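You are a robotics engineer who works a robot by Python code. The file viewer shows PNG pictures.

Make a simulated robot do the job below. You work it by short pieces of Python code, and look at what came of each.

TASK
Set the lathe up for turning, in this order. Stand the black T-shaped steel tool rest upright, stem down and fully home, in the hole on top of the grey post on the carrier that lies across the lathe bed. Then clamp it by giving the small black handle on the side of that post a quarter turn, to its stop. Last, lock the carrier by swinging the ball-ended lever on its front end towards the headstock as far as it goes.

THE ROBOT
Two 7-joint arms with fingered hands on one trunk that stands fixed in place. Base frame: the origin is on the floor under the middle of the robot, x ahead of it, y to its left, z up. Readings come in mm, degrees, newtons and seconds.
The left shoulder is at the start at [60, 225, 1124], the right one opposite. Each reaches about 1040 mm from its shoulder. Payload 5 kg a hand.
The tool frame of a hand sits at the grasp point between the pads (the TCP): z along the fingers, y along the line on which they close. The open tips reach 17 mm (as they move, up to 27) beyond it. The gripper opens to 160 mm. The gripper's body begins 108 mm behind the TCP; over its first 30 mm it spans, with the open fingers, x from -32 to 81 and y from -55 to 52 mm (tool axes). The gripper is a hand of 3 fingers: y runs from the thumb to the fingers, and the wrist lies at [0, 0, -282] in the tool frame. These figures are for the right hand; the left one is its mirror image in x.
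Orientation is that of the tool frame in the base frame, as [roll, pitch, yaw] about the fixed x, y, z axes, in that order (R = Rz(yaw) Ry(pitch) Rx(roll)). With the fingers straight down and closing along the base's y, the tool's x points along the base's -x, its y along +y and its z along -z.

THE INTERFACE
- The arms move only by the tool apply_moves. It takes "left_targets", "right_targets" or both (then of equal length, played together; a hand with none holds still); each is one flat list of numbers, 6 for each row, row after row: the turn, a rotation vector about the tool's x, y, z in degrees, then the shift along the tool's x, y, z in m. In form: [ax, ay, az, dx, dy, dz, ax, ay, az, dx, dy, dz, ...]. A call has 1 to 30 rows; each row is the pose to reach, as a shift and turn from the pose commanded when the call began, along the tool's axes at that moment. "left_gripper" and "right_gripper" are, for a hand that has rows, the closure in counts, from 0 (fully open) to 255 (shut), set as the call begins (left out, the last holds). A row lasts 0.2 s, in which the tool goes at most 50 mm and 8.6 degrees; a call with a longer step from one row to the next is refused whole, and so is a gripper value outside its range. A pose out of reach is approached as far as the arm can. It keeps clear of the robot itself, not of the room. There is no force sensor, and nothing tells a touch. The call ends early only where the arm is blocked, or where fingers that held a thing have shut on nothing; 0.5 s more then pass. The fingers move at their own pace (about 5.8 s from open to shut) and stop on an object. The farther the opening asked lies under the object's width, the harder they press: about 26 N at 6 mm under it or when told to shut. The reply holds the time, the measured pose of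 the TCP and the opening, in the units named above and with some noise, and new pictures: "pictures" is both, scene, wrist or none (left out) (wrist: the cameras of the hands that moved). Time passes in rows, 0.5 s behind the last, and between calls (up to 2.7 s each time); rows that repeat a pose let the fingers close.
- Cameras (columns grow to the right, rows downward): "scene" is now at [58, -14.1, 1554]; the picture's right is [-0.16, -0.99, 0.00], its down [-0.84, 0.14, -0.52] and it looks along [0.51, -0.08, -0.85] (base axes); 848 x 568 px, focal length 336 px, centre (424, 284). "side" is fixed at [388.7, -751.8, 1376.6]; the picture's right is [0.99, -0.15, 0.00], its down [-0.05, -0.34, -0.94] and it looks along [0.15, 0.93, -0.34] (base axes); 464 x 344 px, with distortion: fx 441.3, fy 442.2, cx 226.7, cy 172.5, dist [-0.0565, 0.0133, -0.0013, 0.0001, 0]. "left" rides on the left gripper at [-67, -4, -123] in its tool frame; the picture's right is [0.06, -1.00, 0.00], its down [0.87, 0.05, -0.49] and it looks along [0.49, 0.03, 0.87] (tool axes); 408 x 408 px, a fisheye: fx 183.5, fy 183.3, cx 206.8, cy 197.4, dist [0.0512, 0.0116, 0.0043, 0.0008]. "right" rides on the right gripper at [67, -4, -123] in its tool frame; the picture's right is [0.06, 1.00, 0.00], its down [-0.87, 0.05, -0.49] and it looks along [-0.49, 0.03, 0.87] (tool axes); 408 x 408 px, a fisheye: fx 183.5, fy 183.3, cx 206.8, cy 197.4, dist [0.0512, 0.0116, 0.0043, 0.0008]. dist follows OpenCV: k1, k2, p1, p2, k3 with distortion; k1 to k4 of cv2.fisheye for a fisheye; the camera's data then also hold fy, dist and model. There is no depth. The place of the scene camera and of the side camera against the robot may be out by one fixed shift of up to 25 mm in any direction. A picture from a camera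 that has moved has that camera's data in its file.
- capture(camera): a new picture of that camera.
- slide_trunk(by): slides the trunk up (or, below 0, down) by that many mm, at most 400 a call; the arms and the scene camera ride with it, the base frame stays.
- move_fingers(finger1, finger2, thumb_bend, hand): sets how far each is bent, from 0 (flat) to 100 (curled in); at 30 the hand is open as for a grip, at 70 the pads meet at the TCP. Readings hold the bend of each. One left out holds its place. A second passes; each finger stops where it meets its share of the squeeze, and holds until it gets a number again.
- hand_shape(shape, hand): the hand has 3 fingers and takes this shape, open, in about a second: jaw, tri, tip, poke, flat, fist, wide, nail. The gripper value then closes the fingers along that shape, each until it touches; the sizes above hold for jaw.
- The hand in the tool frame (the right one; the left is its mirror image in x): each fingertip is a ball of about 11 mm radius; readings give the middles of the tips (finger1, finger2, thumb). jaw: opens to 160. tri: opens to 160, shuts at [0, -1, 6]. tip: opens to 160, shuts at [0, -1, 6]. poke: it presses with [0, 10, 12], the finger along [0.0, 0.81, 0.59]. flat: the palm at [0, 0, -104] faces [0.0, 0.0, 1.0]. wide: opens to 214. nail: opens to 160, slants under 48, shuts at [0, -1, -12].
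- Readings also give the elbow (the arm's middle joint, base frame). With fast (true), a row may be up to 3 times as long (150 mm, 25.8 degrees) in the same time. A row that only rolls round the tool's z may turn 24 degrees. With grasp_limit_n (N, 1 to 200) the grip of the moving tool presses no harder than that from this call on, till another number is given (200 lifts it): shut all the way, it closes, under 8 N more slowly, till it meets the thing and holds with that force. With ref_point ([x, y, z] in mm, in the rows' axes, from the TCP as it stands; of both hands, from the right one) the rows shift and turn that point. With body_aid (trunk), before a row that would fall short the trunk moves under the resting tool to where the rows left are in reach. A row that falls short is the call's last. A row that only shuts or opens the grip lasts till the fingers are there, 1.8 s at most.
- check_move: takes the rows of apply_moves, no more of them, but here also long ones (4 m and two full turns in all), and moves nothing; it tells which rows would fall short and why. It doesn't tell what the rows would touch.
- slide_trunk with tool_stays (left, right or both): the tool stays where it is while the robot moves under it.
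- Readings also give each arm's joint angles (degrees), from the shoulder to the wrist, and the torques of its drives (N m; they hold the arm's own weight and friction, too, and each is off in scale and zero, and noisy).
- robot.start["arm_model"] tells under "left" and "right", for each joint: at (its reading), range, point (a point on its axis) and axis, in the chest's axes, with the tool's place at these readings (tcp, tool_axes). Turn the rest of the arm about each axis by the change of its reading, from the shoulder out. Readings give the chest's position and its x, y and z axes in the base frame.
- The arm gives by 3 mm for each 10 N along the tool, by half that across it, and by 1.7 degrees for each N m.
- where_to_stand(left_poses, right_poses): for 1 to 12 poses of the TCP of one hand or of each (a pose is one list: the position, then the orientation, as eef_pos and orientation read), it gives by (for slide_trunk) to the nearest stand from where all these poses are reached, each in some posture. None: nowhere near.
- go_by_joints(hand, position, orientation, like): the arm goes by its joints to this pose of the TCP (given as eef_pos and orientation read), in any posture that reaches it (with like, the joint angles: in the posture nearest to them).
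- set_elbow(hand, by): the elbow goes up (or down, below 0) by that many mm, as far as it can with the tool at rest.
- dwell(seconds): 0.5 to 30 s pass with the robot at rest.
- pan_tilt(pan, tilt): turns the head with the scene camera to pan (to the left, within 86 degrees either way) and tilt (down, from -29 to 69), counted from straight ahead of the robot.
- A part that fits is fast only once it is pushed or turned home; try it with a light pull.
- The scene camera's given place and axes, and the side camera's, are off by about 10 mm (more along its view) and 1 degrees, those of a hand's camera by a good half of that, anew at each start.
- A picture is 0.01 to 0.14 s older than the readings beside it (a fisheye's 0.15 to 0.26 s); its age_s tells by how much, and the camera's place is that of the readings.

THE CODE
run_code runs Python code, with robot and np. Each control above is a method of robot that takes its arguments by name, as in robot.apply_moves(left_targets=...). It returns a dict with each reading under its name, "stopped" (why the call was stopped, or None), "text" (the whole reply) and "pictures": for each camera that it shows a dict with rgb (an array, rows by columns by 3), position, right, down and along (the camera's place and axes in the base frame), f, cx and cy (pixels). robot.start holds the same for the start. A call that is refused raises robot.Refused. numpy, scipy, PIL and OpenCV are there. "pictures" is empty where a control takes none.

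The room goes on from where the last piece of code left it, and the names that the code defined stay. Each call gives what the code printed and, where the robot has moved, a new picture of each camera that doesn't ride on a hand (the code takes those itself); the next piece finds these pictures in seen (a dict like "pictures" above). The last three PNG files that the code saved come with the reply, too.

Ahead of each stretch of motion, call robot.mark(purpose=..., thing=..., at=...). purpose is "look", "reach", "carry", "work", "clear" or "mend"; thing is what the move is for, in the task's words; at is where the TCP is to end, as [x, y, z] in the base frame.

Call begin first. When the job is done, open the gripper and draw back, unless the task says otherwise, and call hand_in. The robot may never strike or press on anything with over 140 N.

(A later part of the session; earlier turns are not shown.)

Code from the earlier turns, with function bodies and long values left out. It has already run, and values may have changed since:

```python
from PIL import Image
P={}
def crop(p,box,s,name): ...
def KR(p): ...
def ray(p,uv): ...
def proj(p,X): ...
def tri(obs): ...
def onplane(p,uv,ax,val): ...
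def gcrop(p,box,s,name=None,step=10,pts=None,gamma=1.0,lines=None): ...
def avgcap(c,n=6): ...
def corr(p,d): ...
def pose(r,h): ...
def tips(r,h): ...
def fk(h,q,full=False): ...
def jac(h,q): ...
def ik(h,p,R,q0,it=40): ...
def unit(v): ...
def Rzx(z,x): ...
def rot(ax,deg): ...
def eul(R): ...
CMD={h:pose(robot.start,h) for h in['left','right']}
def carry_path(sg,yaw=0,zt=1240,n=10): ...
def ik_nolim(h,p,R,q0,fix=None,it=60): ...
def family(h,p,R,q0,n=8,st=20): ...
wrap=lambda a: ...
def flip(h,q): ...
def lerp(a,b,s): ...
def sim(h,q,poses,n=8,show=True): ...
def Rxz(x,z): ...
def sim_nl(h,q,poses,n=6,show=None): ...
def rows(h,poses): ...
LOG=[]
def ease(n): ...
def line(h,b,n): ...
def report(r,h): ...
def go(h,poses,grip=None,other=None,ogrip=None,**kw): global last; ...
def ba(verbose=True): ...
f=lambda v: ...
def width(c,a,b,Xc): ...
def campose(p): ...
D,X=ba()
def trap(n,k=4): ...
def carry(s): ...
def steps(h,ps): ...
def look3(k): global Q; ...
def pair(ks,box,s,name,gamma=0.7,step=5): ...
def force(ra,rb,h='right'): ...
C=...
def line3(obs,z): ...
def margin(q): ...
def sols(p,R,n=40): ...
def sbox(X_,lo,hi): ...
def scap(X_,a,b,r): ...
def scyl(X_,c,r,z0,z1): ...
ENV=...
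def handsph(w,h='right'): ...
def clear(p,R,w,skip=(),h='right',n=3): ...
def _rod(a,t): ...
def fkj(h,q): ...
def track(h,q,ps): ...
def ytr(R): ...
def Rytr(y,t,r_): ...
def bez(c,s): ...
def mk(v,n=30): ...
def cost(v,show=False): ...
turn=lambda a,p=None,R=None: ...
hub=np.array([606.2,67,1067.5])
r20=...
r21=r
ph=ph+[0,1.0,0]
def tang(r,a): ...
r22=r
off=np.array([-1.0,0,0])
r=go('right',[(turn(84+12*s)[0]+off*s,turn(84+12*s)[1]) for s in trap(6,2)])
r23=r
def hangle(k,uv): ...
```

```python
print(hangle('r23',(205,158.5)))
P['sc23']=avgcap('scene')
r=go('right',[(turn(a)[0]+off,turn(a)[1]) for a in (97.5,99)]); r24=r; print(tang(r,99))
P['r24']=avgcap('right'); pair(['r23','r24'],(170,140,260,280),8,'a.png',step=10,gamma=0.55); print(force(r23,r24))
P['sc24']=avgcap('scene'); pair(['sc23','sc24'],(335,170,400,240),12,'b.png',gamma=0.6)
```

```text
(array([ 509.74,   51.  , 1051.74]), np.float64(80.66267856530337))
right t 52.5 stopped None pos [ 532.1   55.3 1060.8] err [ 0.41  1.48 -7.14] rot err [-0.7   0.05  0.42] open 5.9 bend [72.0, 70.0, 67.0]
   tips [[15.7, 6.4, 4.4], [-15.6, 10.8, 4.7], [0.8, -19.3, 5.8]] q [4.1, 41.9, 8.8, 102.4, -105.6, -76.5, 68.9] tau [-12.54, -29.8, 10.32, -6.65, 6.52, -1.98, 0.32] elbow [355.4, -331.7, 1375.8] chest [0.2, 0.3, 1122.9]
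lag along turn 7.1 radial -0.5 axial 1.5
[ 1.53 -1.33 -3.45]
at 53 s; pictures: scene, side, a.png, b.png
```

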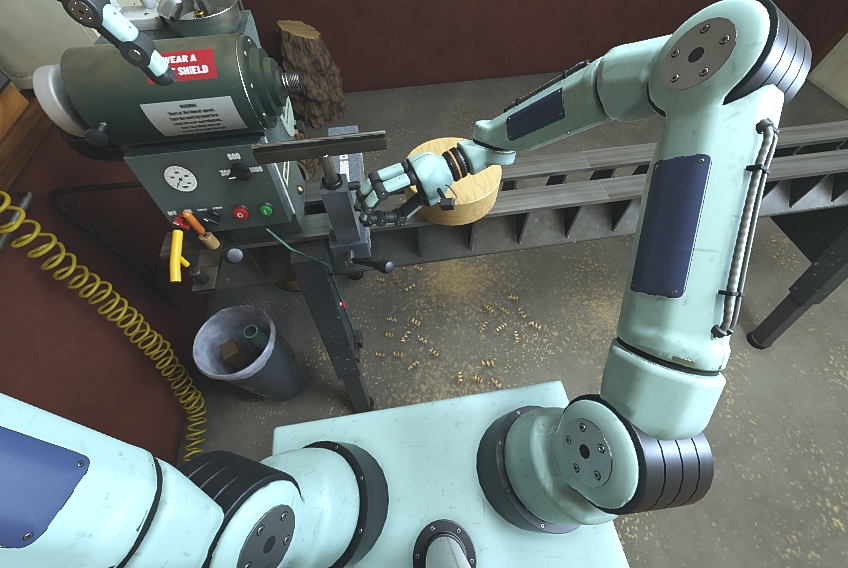

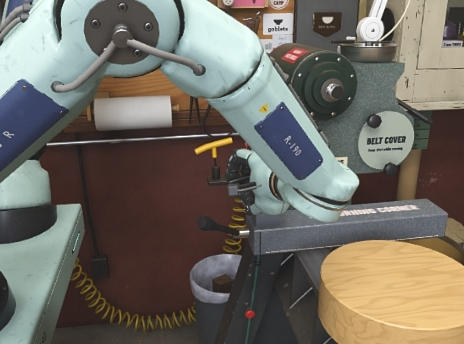

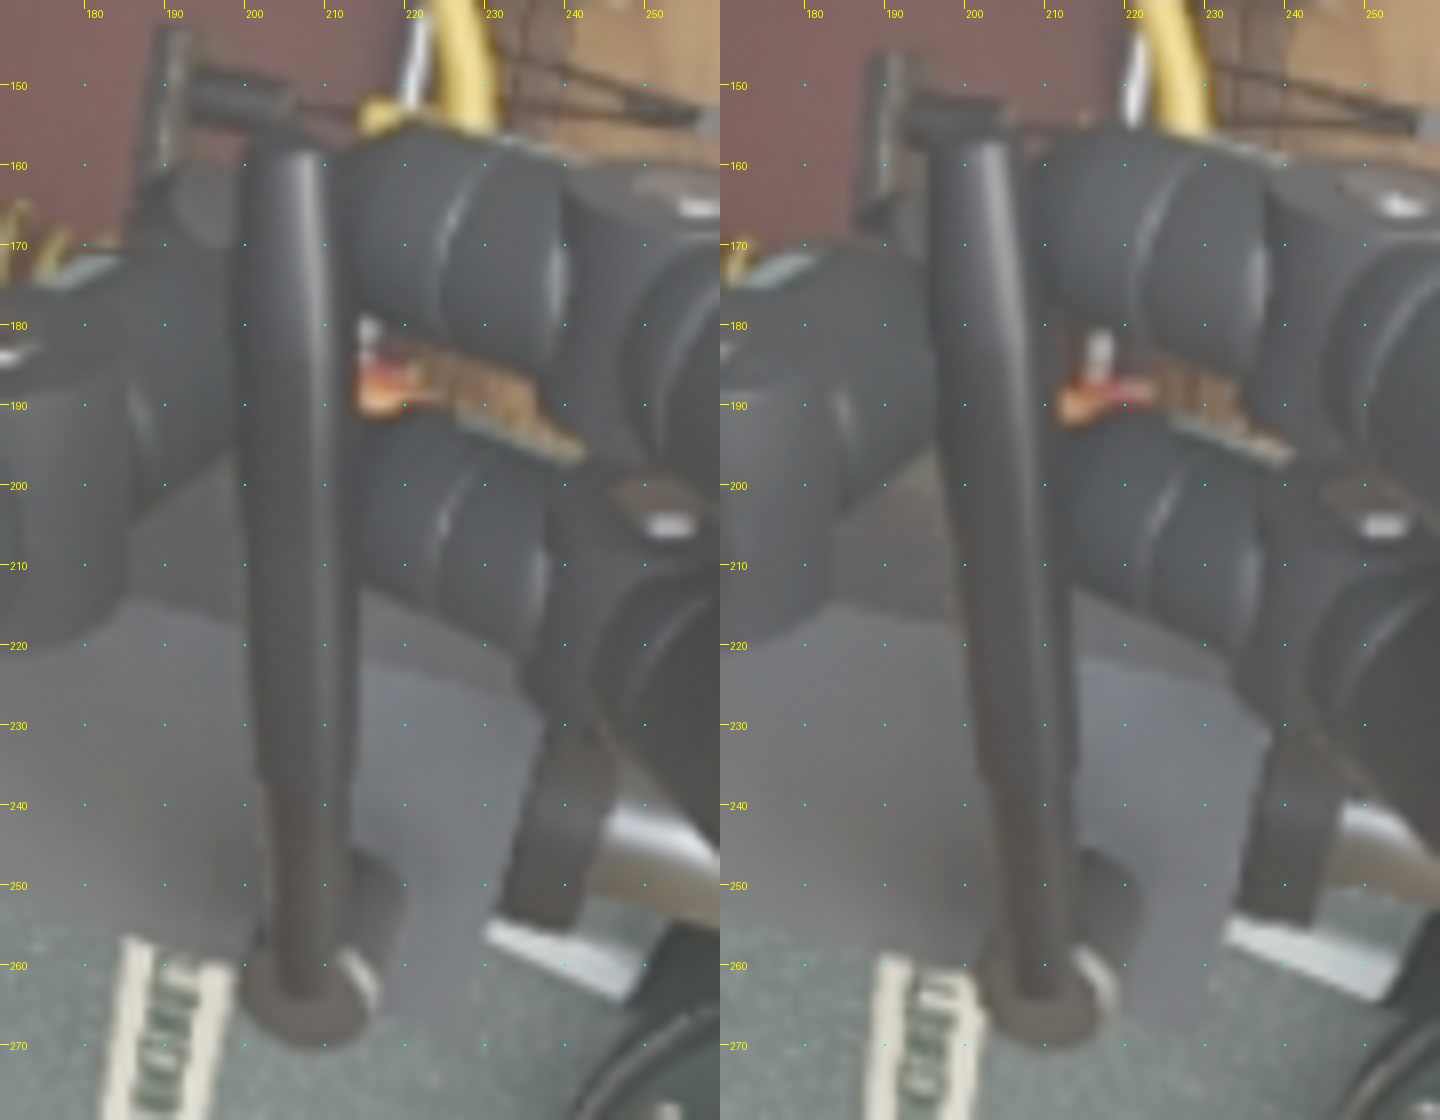

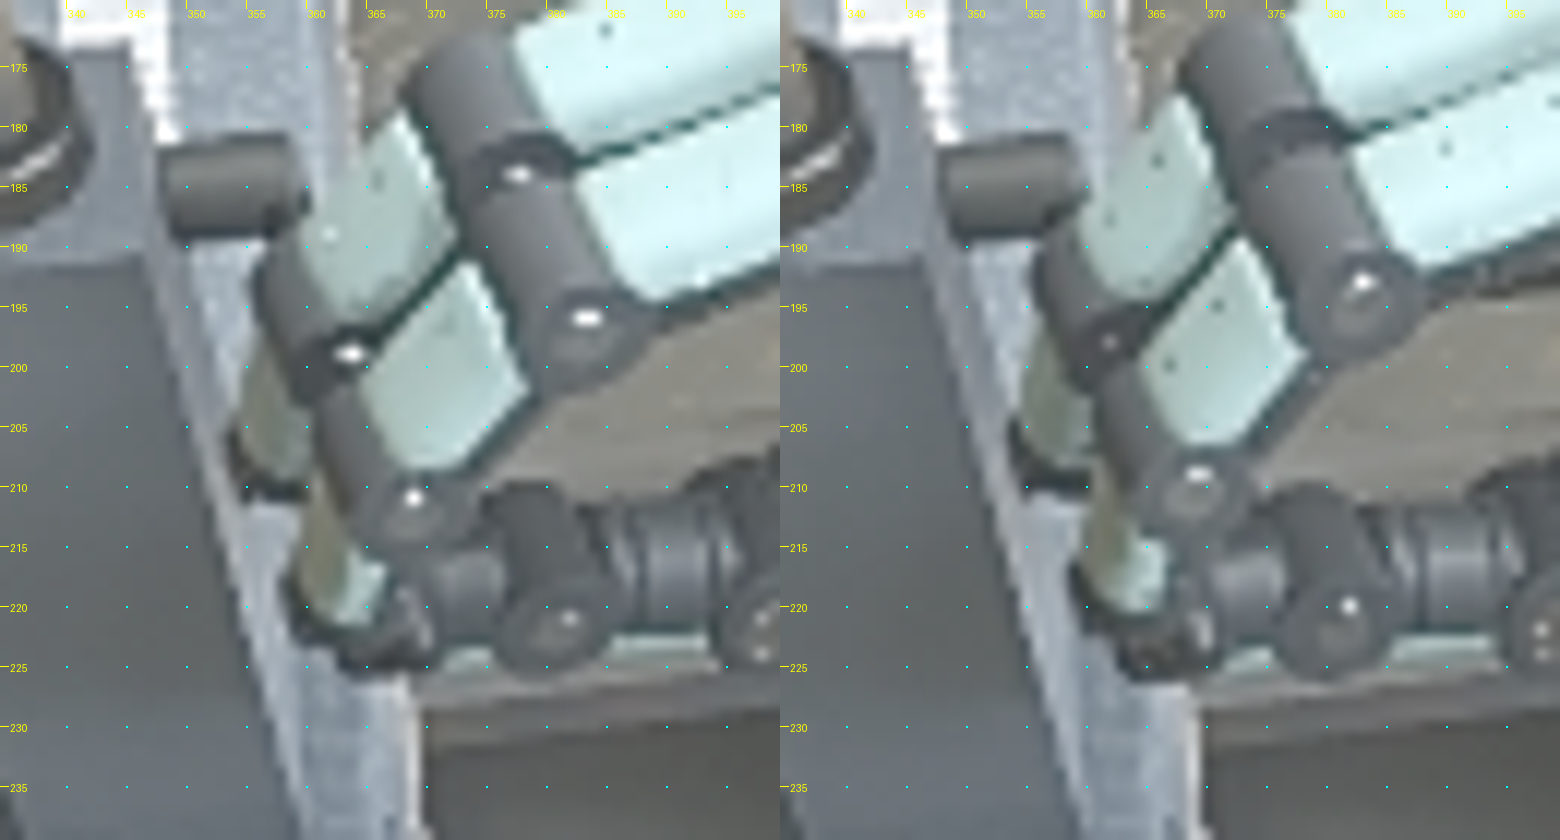

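```python
print(hangle('r24',(201.5,158)))
gcrop(P['r24'],(20,20,260,260),5,'a.png',gamma=0.55)
i1=gcrop(P['side'],(190,205,260,245),14,step=5,gamma=0.55); i2=gcrop(P['sc24'],(335,240,405,280),14,step=5,gamma=0.55)
Image.fromarray(np.vstack([i1,i2])).save('b.png')
i1=gcrop(P['left'],(230,90,300,145),12,step=5,gamma=0.55); i2=gcrop(P['r18'],(260,90,400,220),6,step=10,gamma=0.55)
Image.fromarray(np.vstack([i1,i2])).save('c.png')
```

```text
(array([ 510.64,   51.  , 1052.25]), np.float64(80.87984344005261))
at 53 s; pictures: a.png, b.png, c.png
```

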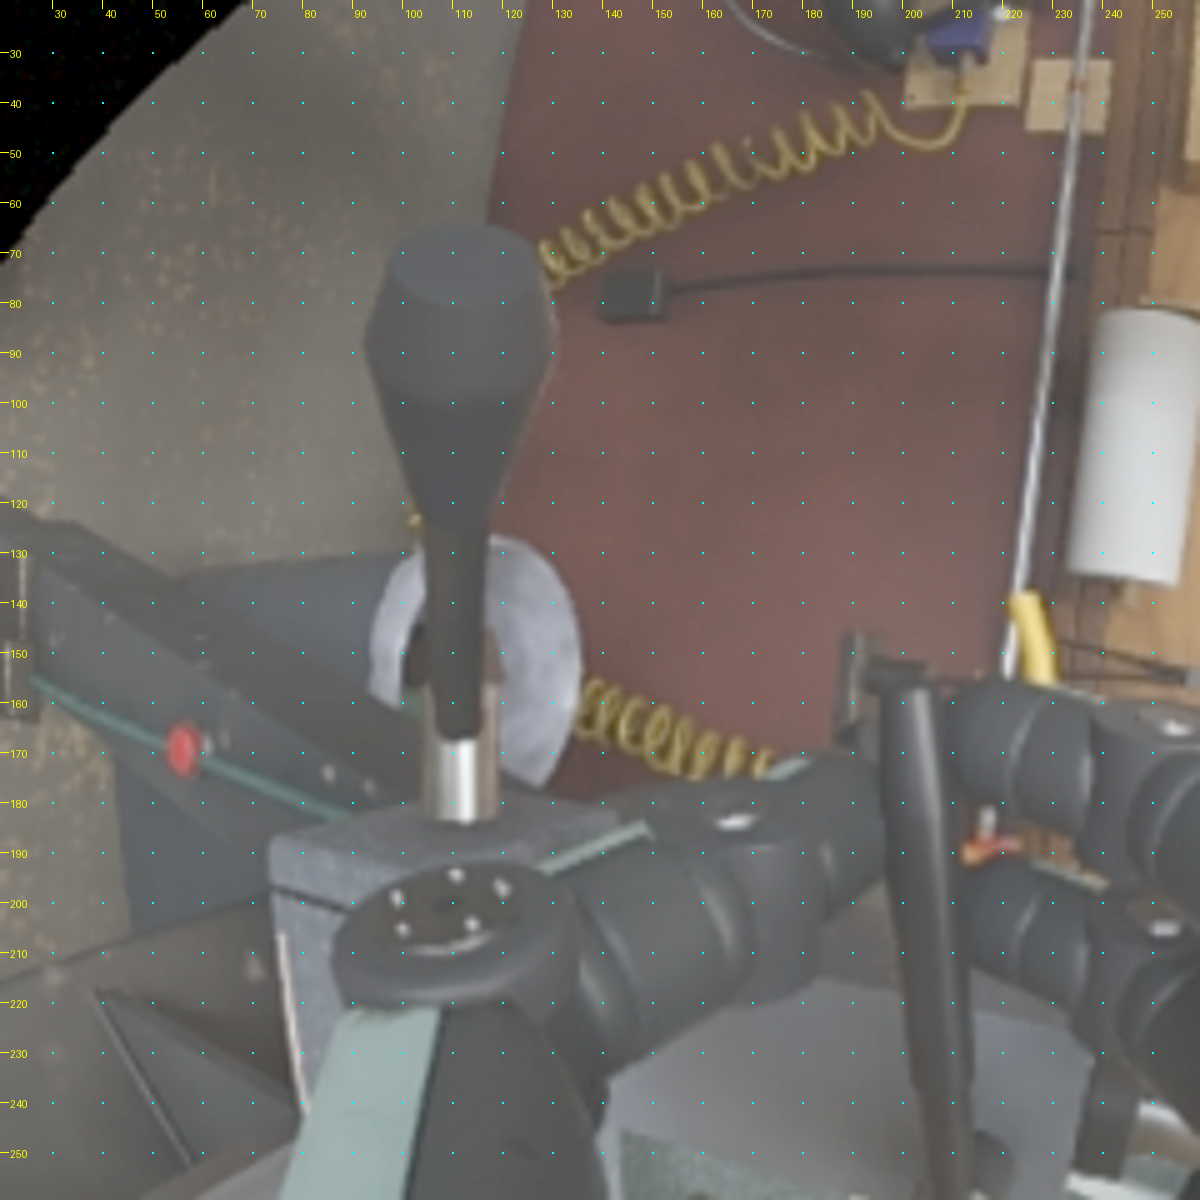

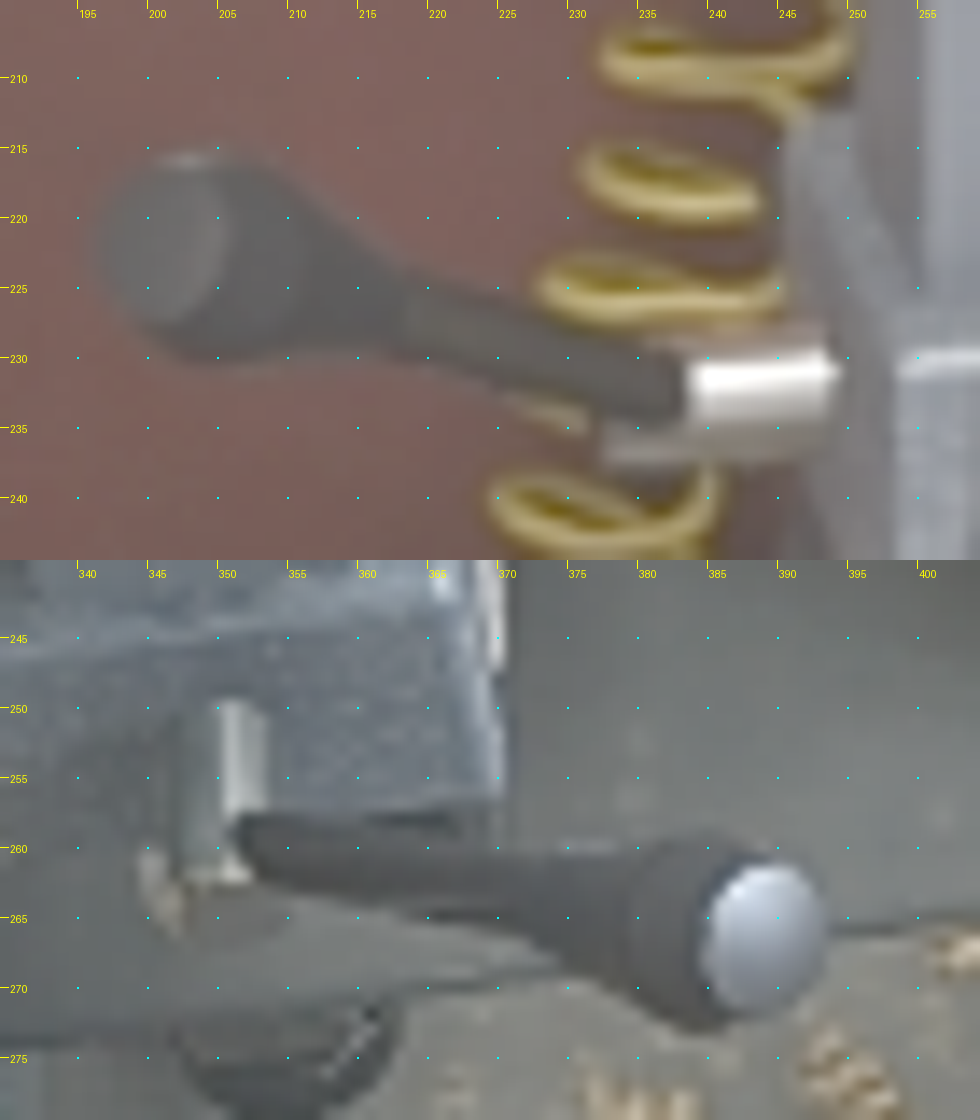

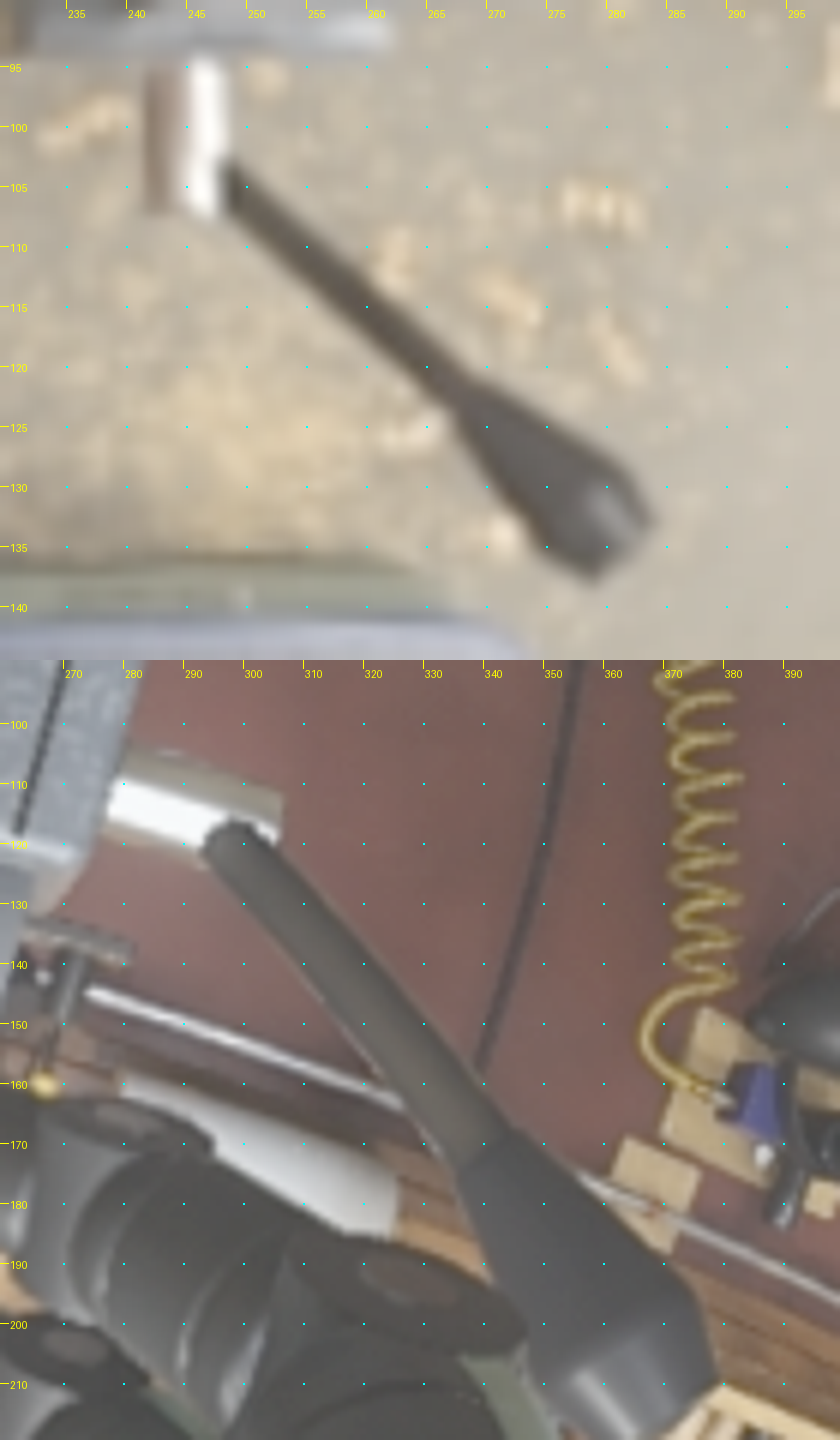

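```python
C.update({k:corr(P[k],D['right']) for k in ['r24','r18','r17']})
def T5(d): return tri([(C[k],uv) for k,uv in d.items()])
ball,e=T5({'r24':(111.8,87),'side':(205,223),'scene':(385,266),'left':(277.6,131.6),'r18':(361,202)}); print('ball',ball,e)
print('cap',T5({'r24':(112.5,72.5),'side':(200.8,221.8),'scene':(389,266.5),'r18':(369,214)}))
se,e=T5({'r24':(111.5,149),'side':(232.3,233.5),'scene':(349.5,264),'left':(245,107),'r18':(304,117.5)}); print('shaft end',se,e)
sb,e=T5({'r24':(111.3,183.5),'side':(248.3,232.3),'left':(245,94.5),'r18':(278.5,109.5)}); print('shaft base',sb,e)
Q={'r':C['r24']}; print('knob dia',width('r',(92.3,88),(131,86),ball))
ax0=np.array([540,(se[1]+sb[1])/2,(se[2]+sb[2])/2]); a_l0=np.degrees(np.arctan2(ball[1]-ax0[1],ball[2]-ax0[2])); print(a_l0,np.linalg.norm((ball-ax0)[1:]),unit(ax0-ball))
ENV['handle']=lambda X_:scap(X_,[605.5,67,1068],[509,51,1052],5.5)
def swing(a,p,R): M=rot([1,0,0],-a); return ax0+M@(p-ax0),M@R
qn=np.array(r24['right_joint angles']); pn_,Rn_=CMD['right']; print(Rn_)
res=[]
for fw in (0.2,0.3,0.4,0.5,0.575):
  for el in (15,25,35,42):
    for rl in (-30,0,30):
        z=np.array([fw,np.sqrt(1-fw*fw)*np.cos(np.radians(el)),-np.sqrt(1-fw*fw)*np.sin(np.radians(el))])
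        Rl=Rzx(z,[-1,0,0])@rot([0,0,1],rl); pl=ball-Rl@[0,2.5,3]
        a=(pn_-45*Rn_[:,2],Rn_); b=(pl-45*z,Rl)
        ps=[lerp((pn_,Rn_),a,s) for s in (.5,1)]+[lerp(a,b,s) for s in np.linspace(0,1,9)[1:]]+[lerp(b,(pl,Rl),s) for s in (.5,1)]
        sw=[swing(t,pl,Rl) for t in np.arange(5,126,5)]
        qs=track('right',qn,ps+sw); dq=np.abs(np.diff(qs,axis=0))
        res.append((dq.max().round(0),fw,el,rl,round(min(margin(q) for q in qs)),min(clear(p,R,26,skip=['lever'],n=1)[0][::-1] for p,R in sw+[(pl,Rl)]),qs[12].round(0),qs[12+20].round(0),qs[-1].round(0)))
for t in sorted(res,key=lambda t:t[0]):
    if t[4]>3: print(*t)
```

```text
ball [459.18  35.32 975.98] [0.7, 0.7, 1.8, 1.6, 1.7]
cap (array([450.53,  26.18, 983.85]), [0.4, 0.7, 0.9, 1.3])
shaft end [523.73 118.16 903.63] [8.9, 3.5, 2.6, 1.7, 2.2]
shaft base [562.89 116.68 903.91] [0.9, 1.3, 1.2, 2.2]
knob dia 30.910584118012054
-48.66532072937806 109.33861038704835 [ 0.59  0.6  -0.53]
[[-0.97 -0.05 -0.22]
 [-0.22  0.27  0.94]
 [ 0.01  0.96 -0.27]]
22.0 0.2 15 -30 9 (14, 'handle') [ 16.  41.  11. 137. -70. -57. -20.] [ -81.   73.  -45.   74. -148.  -87.  129.] [ -72.   97.  -41.   34. -135. -135.  157.]
at 53 s; pictures: none, as the robot has not moved
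```

```python
ql=np.array(r24['left_joint angles']); pL,RL=CMD['left']
res=[]
for fw in (0.1,0.25,0.4,0.55):
  for el in (42,55,68):
    for rl in (-25,0,25,180):
        z=np.array([fw,np.sqrt(1-fw*fw)*np.cos(np.radians(el)),-np.sqrt(1-fw*fw)*np.sin(np.radians(el))])
        Rl=Rzx(z,[-1,0,0])@rot([0,0,1],rl); pl=ball-Rl@[0,2.5,3]
        b=(pl-55*z,Rl)
        ps=[lerp((pL,RL),b,s) for s in np.linspace(0,1,21)[1:]]+[lerp(b,(pl,Rl),s) for s in (.5,1)]
        sw=[swing(t,pl,Rl) for t in np.arange(5,131,5)]
        qs=track('left',ql,ps+sw); dq=np.abs(np.diff(qs,axis=0))
        res.append((dq.max().round(0),fw,el,rl,round(min(margin(q) for q in qs)),min(clear(p,R,26,skip=['lever'],h='left',n=1)[0][::-1] for p,R in sw+[(pl,Rl)]),qs[22].round(0),qs[22+20].round(0),qs[-1].round(0)))
print('left')
for t in sorted(res,key=lambda t:t[0]):
    if t[4]>-10: print(*t)
res=[]
for fw in (0.0,0.1,0.5,0.6,0.7):
  for el in (10,25,42):
    for rl in (-90,-60,-30,0):
        z=np.array([fw,np.sqrt(1-fw*fw)*np.cos(np.radians(el)),-np.sqrt(1-fw*fw)*np.sin(np.radians(el))])
        Rl=Rzx(z,[-1,0,0])@rot([0,0,1],rl); pl=ball-Rl@[0,2.5,3]
        a=(pn_-45*Rn_[:,2],Rn_); b=(pl-45*z,Rl)
        ps=[lerp((pn_,Rn_),a,s) for s in (.5,1)]+[lerp(a,b,s) for s in np.linspace(0,1,19)[1:]]+[lerp(b,(pl,Rl),s) for s in (.5,1)]
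        sw=[swing(t,pl,Rl) for t in np.arange(5,126,5)]
        qs=track('right',qn,ps+sw); dq=np.abs(np.diff(qs,axis=0))
        res.append((dq.max().round(0),fw,el,rl,round(min(margin(q) for q in qs)),min(clear(p,R,26,skip=['lever'],n=1)[0][::-1] for p,R in sw+[(pl,Rl)]),qs[22].round(0),qs[22+20].round(0),qs[-1].round(0)))
print('right')
for t in sorted(res,key=lambda t:t[0]):
    if t[4]>0: print(*t)
```

```text
left
12.0 0.1 42 -25 12 (-6, 'yT') [-47.  55.  -1.  99. -77. 103. 155.] [ 43.  22.  21. 124.  19.  55.  53.] [ 59.  48.  23. 111.  14.  78.  31.]
12.0 0.1 42 0 18 (-5, 'yT') [-47.  55.  -0. 100. -77. 103. 130.] [ 45.  22.  22. 125.  18.  55.  29.] [ 60.  49.  25. 111.  13.  78.   7.]
12.0 0.1 42 25 18 (-4, 'yT') [-46.  55.   1. 100. -78. 104. 106.] [ 47.  23.  25. 125.  17.  54.   5.] [ 61.  49.  27. 111.  13.  77. -16.]
12.0 0.1 55 -25 11 (-7, 'yT') [-45.  46.  -1. 106. -68.  88. 160.] [ 47.  29.  19. 121.  22.  67.  40.] [ 60.  57.  22. 106.  12.  91.  24.]
12.0 0.1 55 0 18 (-7, 'yT') [-44.  46.   1. 106. -69.  89. 135.] [ 49.  30.  21. 121.  21.  66.  16.] [ 61.  57.  24. 106.  11.  90.   0.]
12.0 0.1 55 25 18 (-6, 'yT') [-43.  46.   2. 106. -70.  90. 111.] [ 51.  30.  23. 121.  20.  65.  -8.] [ 62.  58.  25. 106.  10.  89. -24.]
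12.0 0.1 68 -25 10 (-9, 'yT') [-42.  38.  -2. 112. -60.  73. 162.] [ 52.  38.  20. 117.  21.  77.  32.] [ 62.  67.  24. 100.   8. 102.  20.]
12.0 0.1 68 0 18 (-8, 'yT') [-41.  38.  -0. 112. -61.  74. 137.] [ 53.  38.  22. 118.  20.  76.   8.] [ 63.  67.  26. 101.   7. 101.  -4.]
12.0 0.1 68 25 18 (-7, 'yT') [-40.  38.   2. 112. -62.  74. 113.] [ 55.  38.  23. 118.  20.  75. -16.] [ 64.  67.  27. 101.   7. 100. -28.]
18.0 0.25 42 -25 1 (20, 'handle') [-50.  53.  -0. 106. -81.  97. 163.] [ 46.  19.  21. 132.  34.  47.  42.] [ 61.  46.  22. 118.  26.  72.  24.]
18.0 0.25 42 0 11 (25, 'handle') [-49.  53.   1. 106. -82.  98. 139.] [ 48.  19.  22. 132.  33.  47.  17.] [ 62.  46.  23. 118.  25.  72.  -0.]
18.0 0.25 42 25 11 (10, 'handle') [-48.  53.   2. 107. -83.  99. 114.] [ 49.  19.  24. 132.  33.  46.  -7.] [ 63.  47.  24. 118.  24.  71. -24.]
18.0 0.25 55 -25 0 (19, 'handle') [-47.  44.   0. 112. -74.  83. 170.] [ 51.  27.  20. 128.  34.  60.  32.] [ 63.  55.  21. 113.  22.  84.  20.]
18.0 0.25 55 0 11 (25, 'knob') [-46.  44.   1. 113. -75.  83. 145.] [ 52.  27.  21. 128.  34.  59.   7.] [ 64.  55.  22. 113.  21.  84.  -5.]
18.0 0.25 55 25 11 (10, 'handle') [-45.  44.   3. 113. -76.  84. 120.] [ 54.  27.  23. 129.  33.  58. -17.] [ 65.  56.  24. 113.  21.  83. -28.]
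19.0 0.25 68 -25 -2 (19, 'handle') [-44.  36.  -1. 118. -68.  67. 174.] [ 58.  36.  24. 125.  31.  69.  27.] [ 67.  65.  26. 108.  16.  93.  20.]
19.0 0.25 68 0 10 (26, 'knob') [-43.  36.   1. 119. -68.  68. 149.] [ 59.  36.  25. 125.  31.  68.   3.] [ 68.  66.  26. 108.  16.  92.  -5.]
19.0 0.25 68 25 10 (10, 'handle') [-42.  36.   2. 119. -69.  68. 125.] [ 61.  37.  27. 125.  30.  67. -21.] [ 69.  66.  28. 108.  16.  91. -29.]
38.0 0.4 42 0 3 (31, 'handle') [-51.  51.   2. 114. -88.  94. 148.] [ 53.  17.  26. 139.  53.  41.   1.] [ 66.  45.  23. 125.  37.  66.  -9.]
39.0 0.4 42 25 3 (16, 'handle') [-50.  51.   3. 114. -88.  94. 123.] [ 55.  17.  27. 139.  53.  40. -24.] [ 67.  45.  24. 125.  37.  65. -33.]
39.0 0.4 55 0 3 (33, 'handle') [-48.  43.   2. 119. -83.  80. 156.] [ 63.  27.  30. 136.  48.  50.  -2.] [ 71.  56.  27. 120.  30.  73.  -6.]
39.0 0.4 55 25 3 (17, 'handle') [-48.  43.   3. 120. -84.  80. 131.] [ 64.  27.  32. 136.  47.  49. -27.] [ 72.  56.  28. 120.  30.  72. -30.]
39.0 0.4 68 0 3 (37, 'handle') [-46.  35.   1. 125. -79.  64. 163.] [ 85.  47.  53. 132.  30.  44.  16.] [ 86.  74.  44. 115.  15.  69.  12.]
39.0 0.4 68 25 3 (19, 'handle') [-45.  35.   2. 126. -80.  65. 138.] [ 86.  48.  54. 132.  29.  43.  -7.] [ 87.  75.  45. 115.  14.  68. -12.]
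right
14.0 0.1 10 -30 11 (11, 'handle') [ 17.  45.  10. 131. -80. -62. -10.] [ -75.   68.  -37.   74. -150.  -87.  131.] [ -67.   94.  -34.   33. -134. -137.  161.]
15.0 0.1 10 -90 11 (-18, 'handle') [ 20.  45.  14. 131. -82. -60. -70.] [ -74.   68.  -36.   73. -151.  -87.   72.] [ -67.   95.  -33.   31. -134. -139.  103.]
15.0 0.1 10 -60 12 (-7, 'handle') [ 19.  45.  12. 131. -81. -61. -40.] [ -74.   68.  -36.   73. -150.  -87.  101.] [ -67.   94.  -33.   32. -134. -138.  132.]
at 53 s; pictures: none, as the robot has not moved
```

```python
pa,Ra=turn(93); pa=pa+off
pend=pa-240*Ra[:,2]
robot.mark(purpose='clear',thing='small black handle on the side of the post',at=[float(v) for v in pend])
ps=[(turn(a)[0]+off,turn(a)[1]) for a in (97,95,93.5,93)]+[(pa+s*(pend-pa),Ra) for s in ease(12)]
print(robot.check_move(right_targets=rows('right',ps))['text'])
r=go('right',ps,grip=160); r25=r
look3('25'); P['sc25']=avgcap('scene')
ht=np.array([[605.6,67,1067.5],[510,51,1052]])
gcrop(corr(P['sc25'],D['scene']),(240,120,460,290),6,'a.png',gamma=0.7,pts=ht)
gcrop(Q['r'],(110,70,300,240),6,'b.png',gamma=0.7,pts=np.vstack([ht,ball,ax0]))
```

```text
every row is in reach
right fingertips at the last pose, as now bent (base frame): [[562.0, -168.0, 1134.0], [590.0, -160.0, 1140.0], [580.0, -171.0, 1111.0]]
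right t 56.2 stopped None pos [ 579.2 -170.5 1131.2] err [ 1.67  0.38 -0.07] rot err [-0.32 -0.02  0.23] open 59.9 bend [55.0, 55.0, 55.0]
   tips [[15.1, 39.6, 5.5], [-14.6, 40.3, 5.7], [-0.5, -42.3, 4.9]] q [21.2, 36.7, 8.0, 83.5, -104.2, -110.0, 86.3] tau [-10.12, -22.74, 4.64, -4.72, 1.77, -0.11, 0.05] elbow [315.3, -414.1, 1375.2] chest [0.0, -0.2, 1123.8]
at 57 s; pictures: scene, side, a.png, b.png
```

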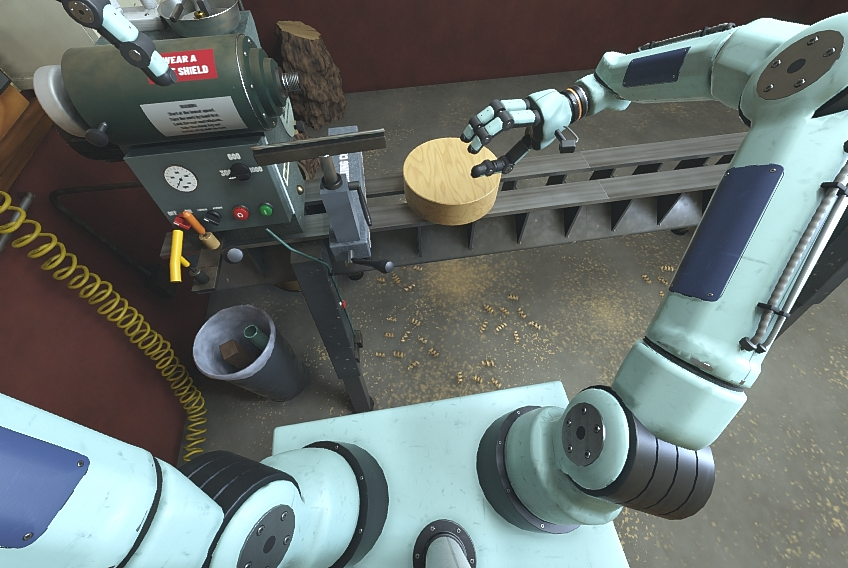

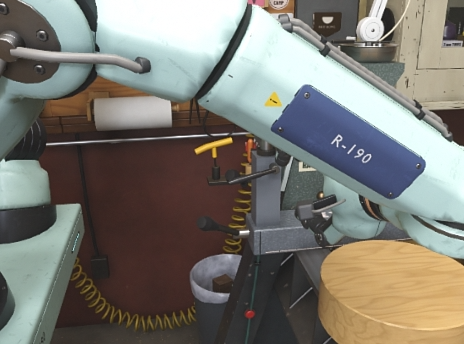

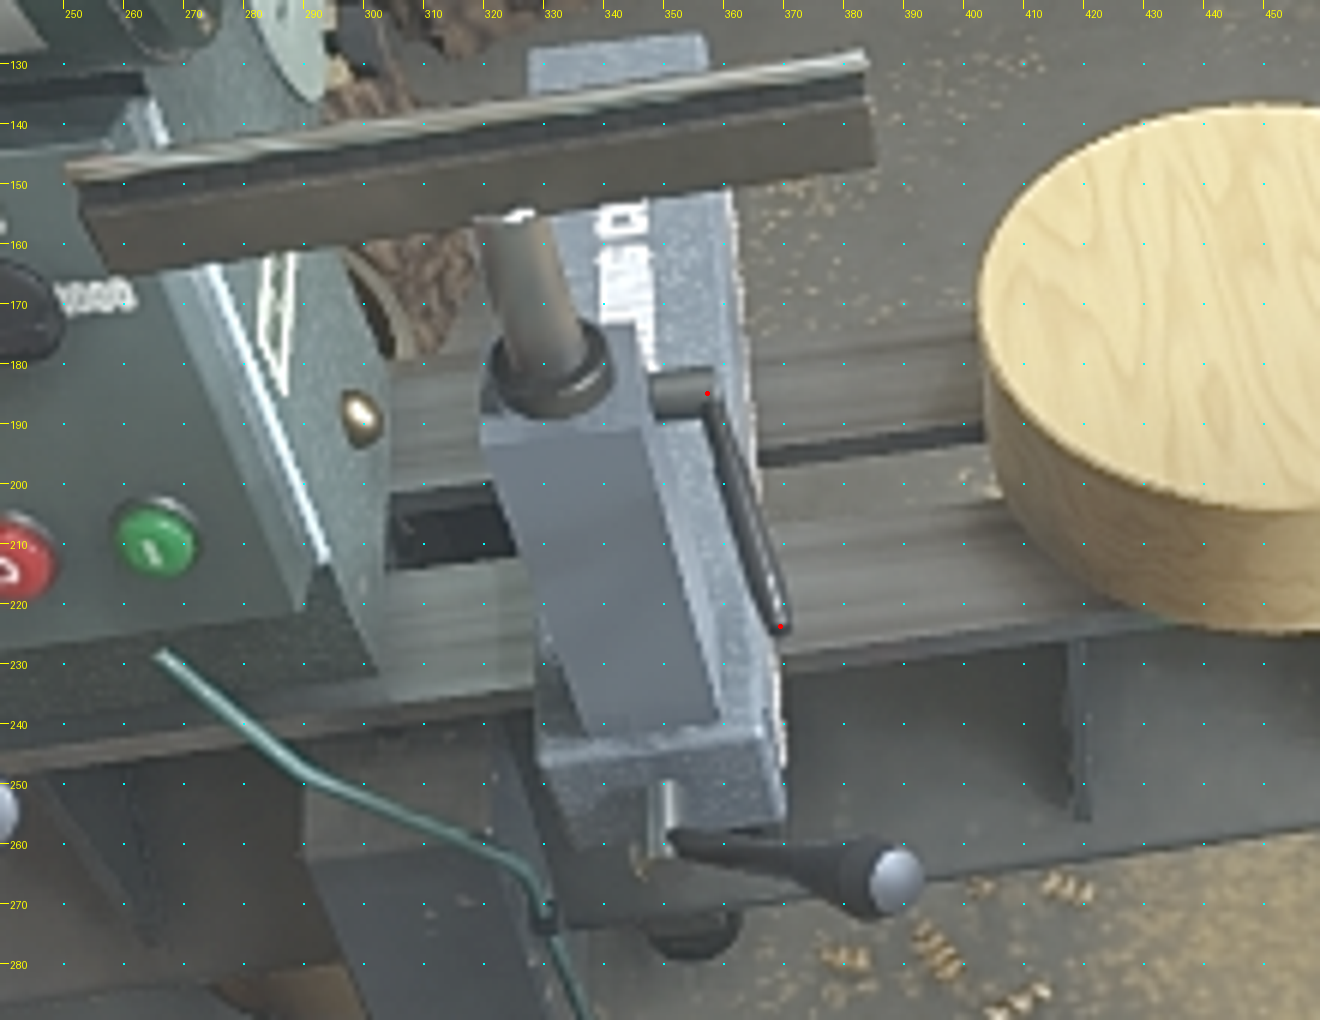

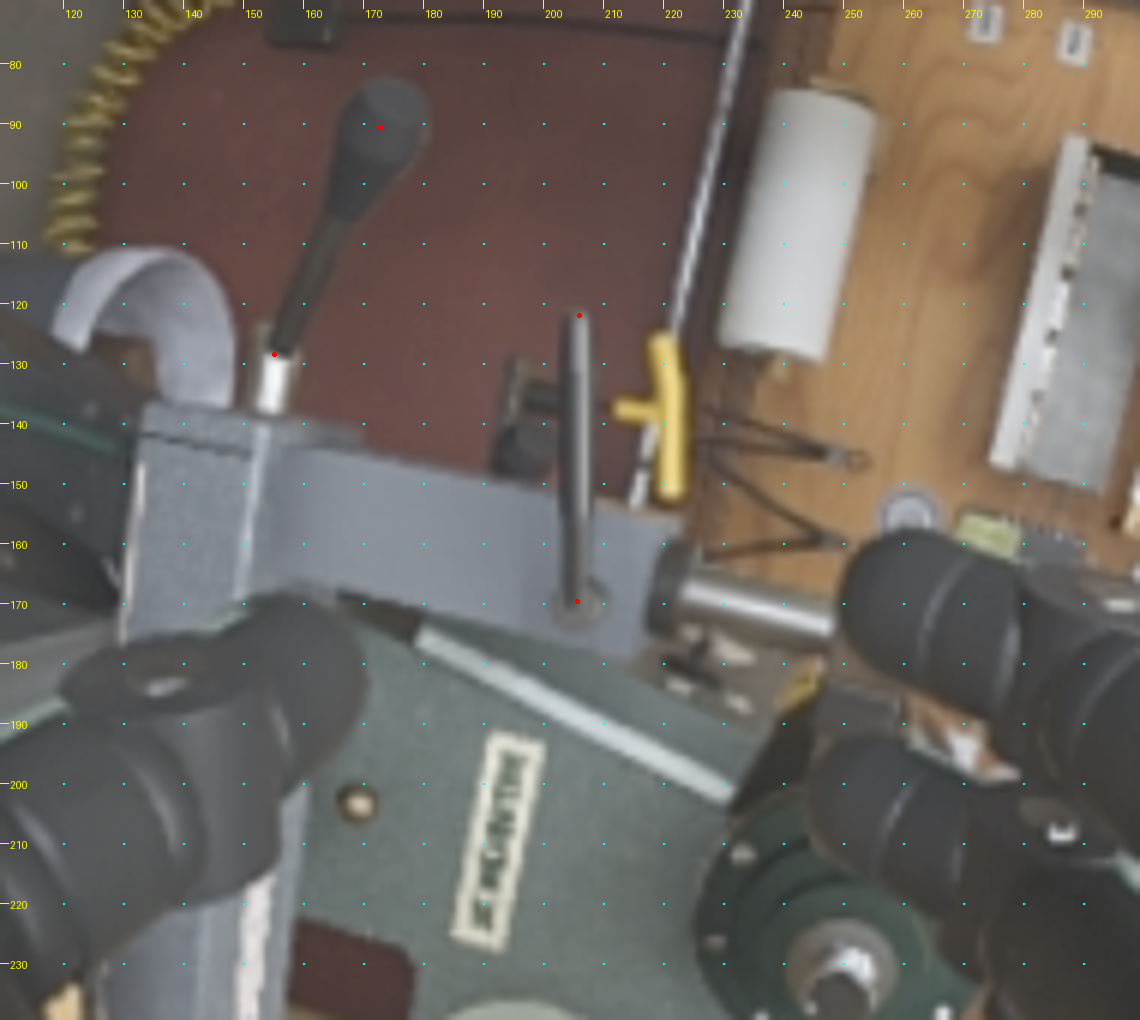

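```python
fw,el=0.24,48
zl=np.array([fw,np.sqrt(1-fw*fw)*np.cos(np.radians(el)),-np.sqrt(1-fw*fw)*np.sin(np.radians(el))])
Rl=Rzx(zl,[-1,0,0]); pl=ball-Rl@[0,2.0,2.5]; plp=pl-50*zl
pm=np.mean([pose(x,'left')[0] for x in LOG[-18:]],0); print(pm,CMD['left'][0]); CMD['left']=(0.5*(pm+CMD['left'][0]),CMD['left'][1])
pL,RL=CMD['left']
cp=[pL,pL+[-45,-90,-70],plp-70*zl+[-5,40,30],plp]
lp=[(bez(cp,s),lerp((pL,RL),(plp,Rl),s)[1]) for s in trap(22,5)]
print(steps('left',lp)); cl=[clear(p,R,max(55,160-5.5*i),h='left',n=1)[0] for i,(p,R) in enumerate(lp)]; print(cl)
txt=robot.check_move(left_targets=rows('left',lp[1::2]+[(pl,Rl)]+[swing(t,pl,Rl) for t in range(10,131,10)]))['text']; print(txt)
if txt.startswith('every row') and min(c[1] for c in cl)>15:
    robot.mark(purpose='reach',thing='ball-ended lever on the front end of the carrier',at=[float(v) for v in pl])
    r=go('left',lp,grip=165); r26=r
    look3('26')
    gcrop(Q['l'],(90,70,320,290),5,'a.png',gamma=0.6,pts=np.vstack([ht,ball,ax0,tips(r,'left')]))
    gcrop(Q['r'],(110,20,300,200),6,'b.png',gamma=0.6,pts=np.vstack([ht,ball,ax0,tips(r,'left')]))
```

```text
[ 477.59  322.84 1370.24] [ 478.3  322.9 1371.2]
(np.float64(33.60918724951606), np.float64(2.4520805414420277))
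[('head', 136), ('head', 137), ('head', 138), ('head', 140), ('head', 142), ('head', 144), ('head', 144), ('head', 142), ('bar', 137), ('bar', 129), ('handle', 120), ('handle', 100), ('handle', 84), ('handle', 76), ('handle', 74), ('handle', 63), ('handle', 48), ('handle', 38), ('handle', 36), ('handle', 36), ('lever', 34), ('lever', 33)]
every row is in reach
left fingertips at the last pose, as now bent (base frame): [[475.0, 228.0, 831.0], [446.0, 221.0, 831.0], [460.0, 219.0, 1014.0]]
left t 62.1 stopped None pos [ 446.8   -1.3 1013. ] err [ 0.22 -1.04  0.48] rot err [ 0.08  0.16 -0.1 ] open 55.0 bend [56.0, 56.0, 56.0]
   tips [[-15.1, 38.7, 6.8], [14.8, 38.7, 6.8], [-0.2, -39.9, 4.7]] q [-51.6, 47.9, 1.2, 104.2, -76.7, 98.2, 135.3] tau [-5.87, -23.19, 2.32, -6.99, -0.46, 0.66, -0.02] elbow [260.5, 68.6, 1438.4] chest [0.0, -0.2, 1123.8]
at 62 s; pictures: scene, side, a.png, b.png
```

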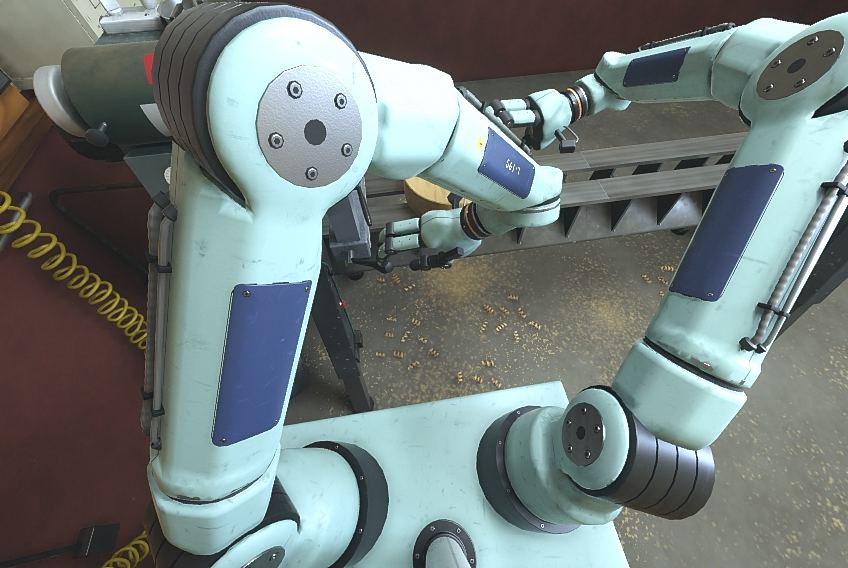

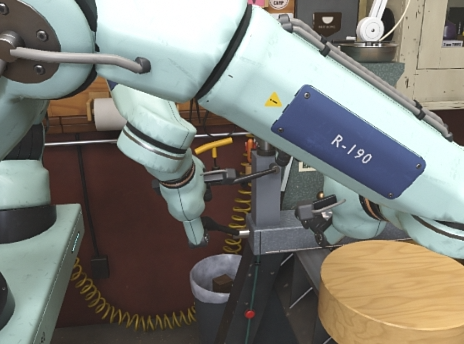

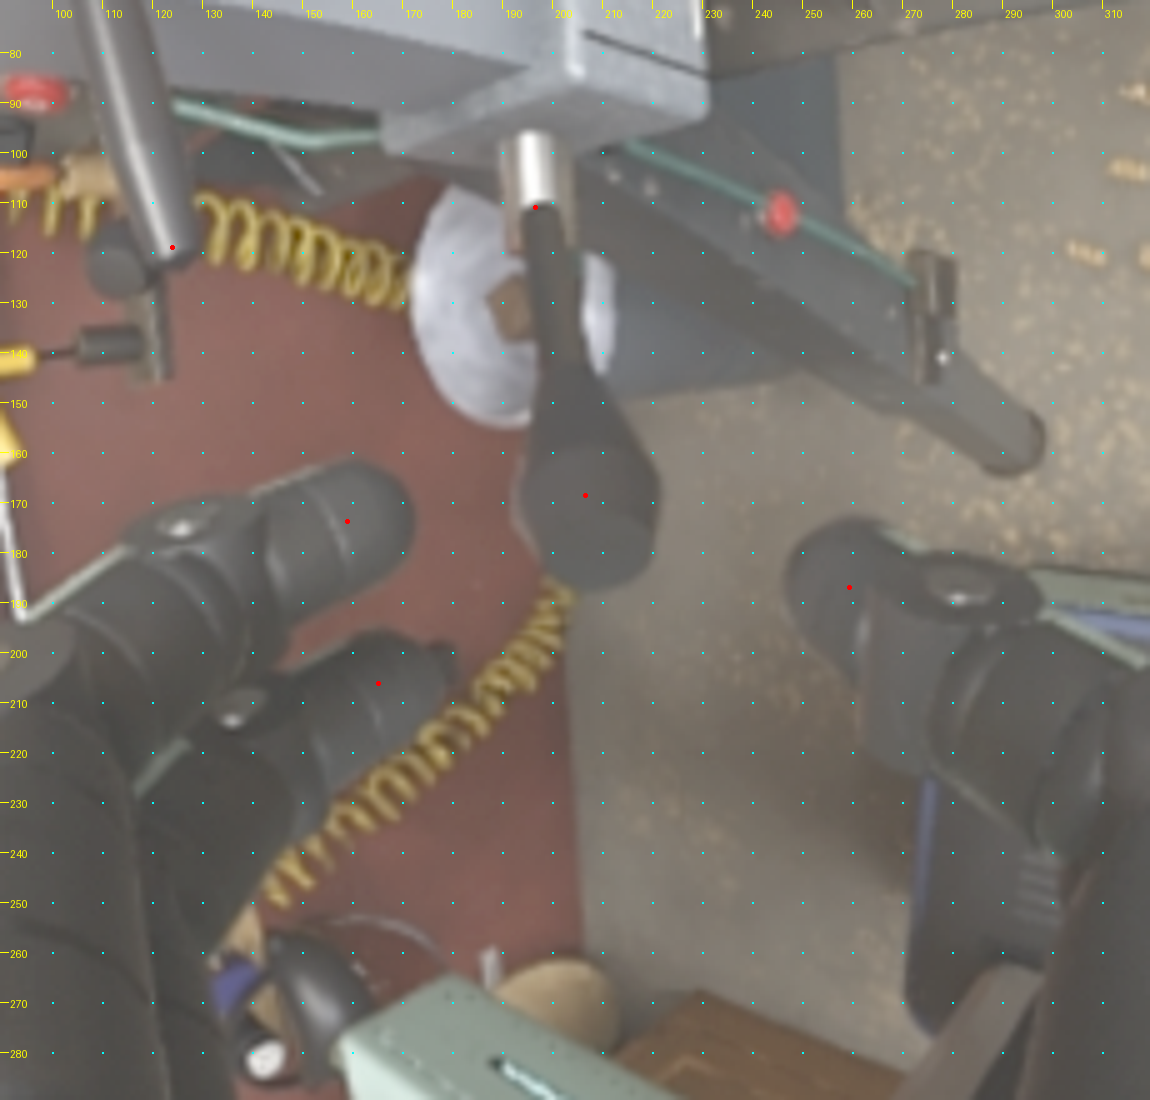

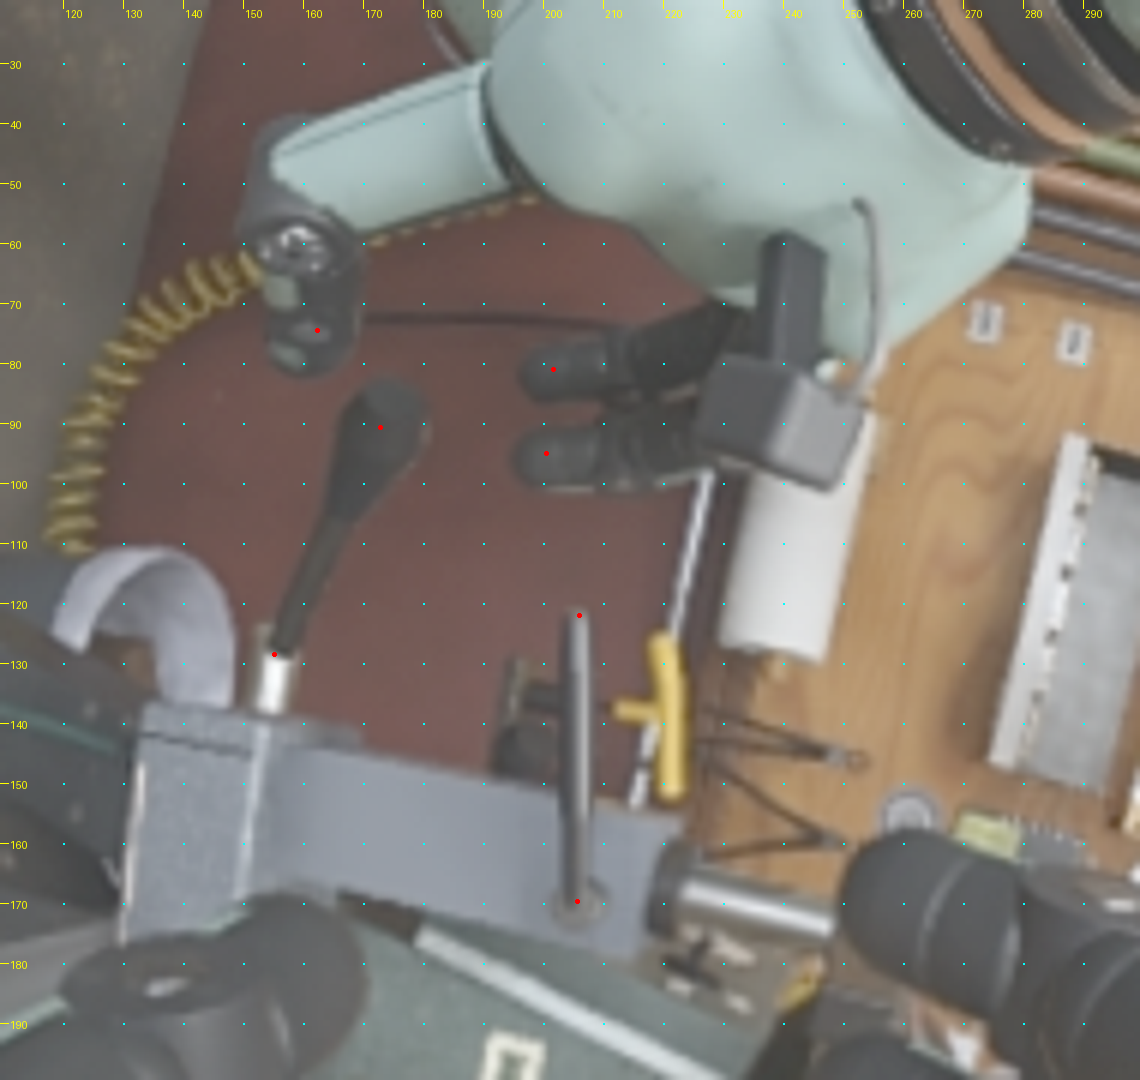

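```python
ax0=np.array([540,117.3,902.8]); ball=ball+[-0.7,-0.5,0]; pl=ball-Rl@[0,2.0,2.0]
r=go('left',line('left',(pl,Rl),7),grip=185); r27=r
P['l27']=avgcap('left')
if np.linalg.norm(pose(r,'left')[0]-pl)<3:
    r=go('left',[(pl,Rl)],grip=255); r28=r
    look3('28'); pair(['l27','l28'],(130,90,290,250),5,'a.png',step=10,gamma=0.6); print(force(r27,r28,'left'))
    gcrop(Q['r'],(110,20,300,200),6,'b.png',gamma=0.6,pts=np.vstack([ht,ball,ax0,tips(r,'left')]))
```

```text
left t 64.0 stopped None pos [456.6  31.4 976. ] err [-1.4  -0.64 -0.09] rot err [ 0.08  0.16 -0.1 ] open 43.2 bend [59.0, 59.0, 59.0]
   tips [[-14.7, 32.6, 5.8], [15.0, 31.4, 6.4], [-0.6, -34.9, 4.6]] q [-48.1, 48.7, 0.5, 109.0, -77.6, 91.2, 141.1] tau [-6.49, -22.62, 2.19, -6.77, -0.42, 0.81, -0.07] elbow [279.0, 77.7, 1427.6] chest [0.0, -0.3, 1123.8]
left t 66.0 stopped None pos [457.9  31.9 975.6] err [-0.1  -0.14 -0.49] rot err [ 0.08  0.16 -0.2 ] open 21.1 bend [65.0, 66.0, 65.0]
   tips [[-14.0, 21.0, 5.7], [15.1, 19.7, 5.9], [0.5, -22.2, 5.3]] q [-48.1, 48.8, 0.5, 109.0, -77.7, 91.2, 141.2] tau [-6.84, -23.13, 2.23, -6.68, -0.62, 1.03, -0.04] elbow [278.2, 75.4, 1432.7] chest [0.2, -0.2, 1123.7]
[ 0.52 -0.07 -1.54]
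at 66 s; pictures: scene, side, a.png, b.png
```

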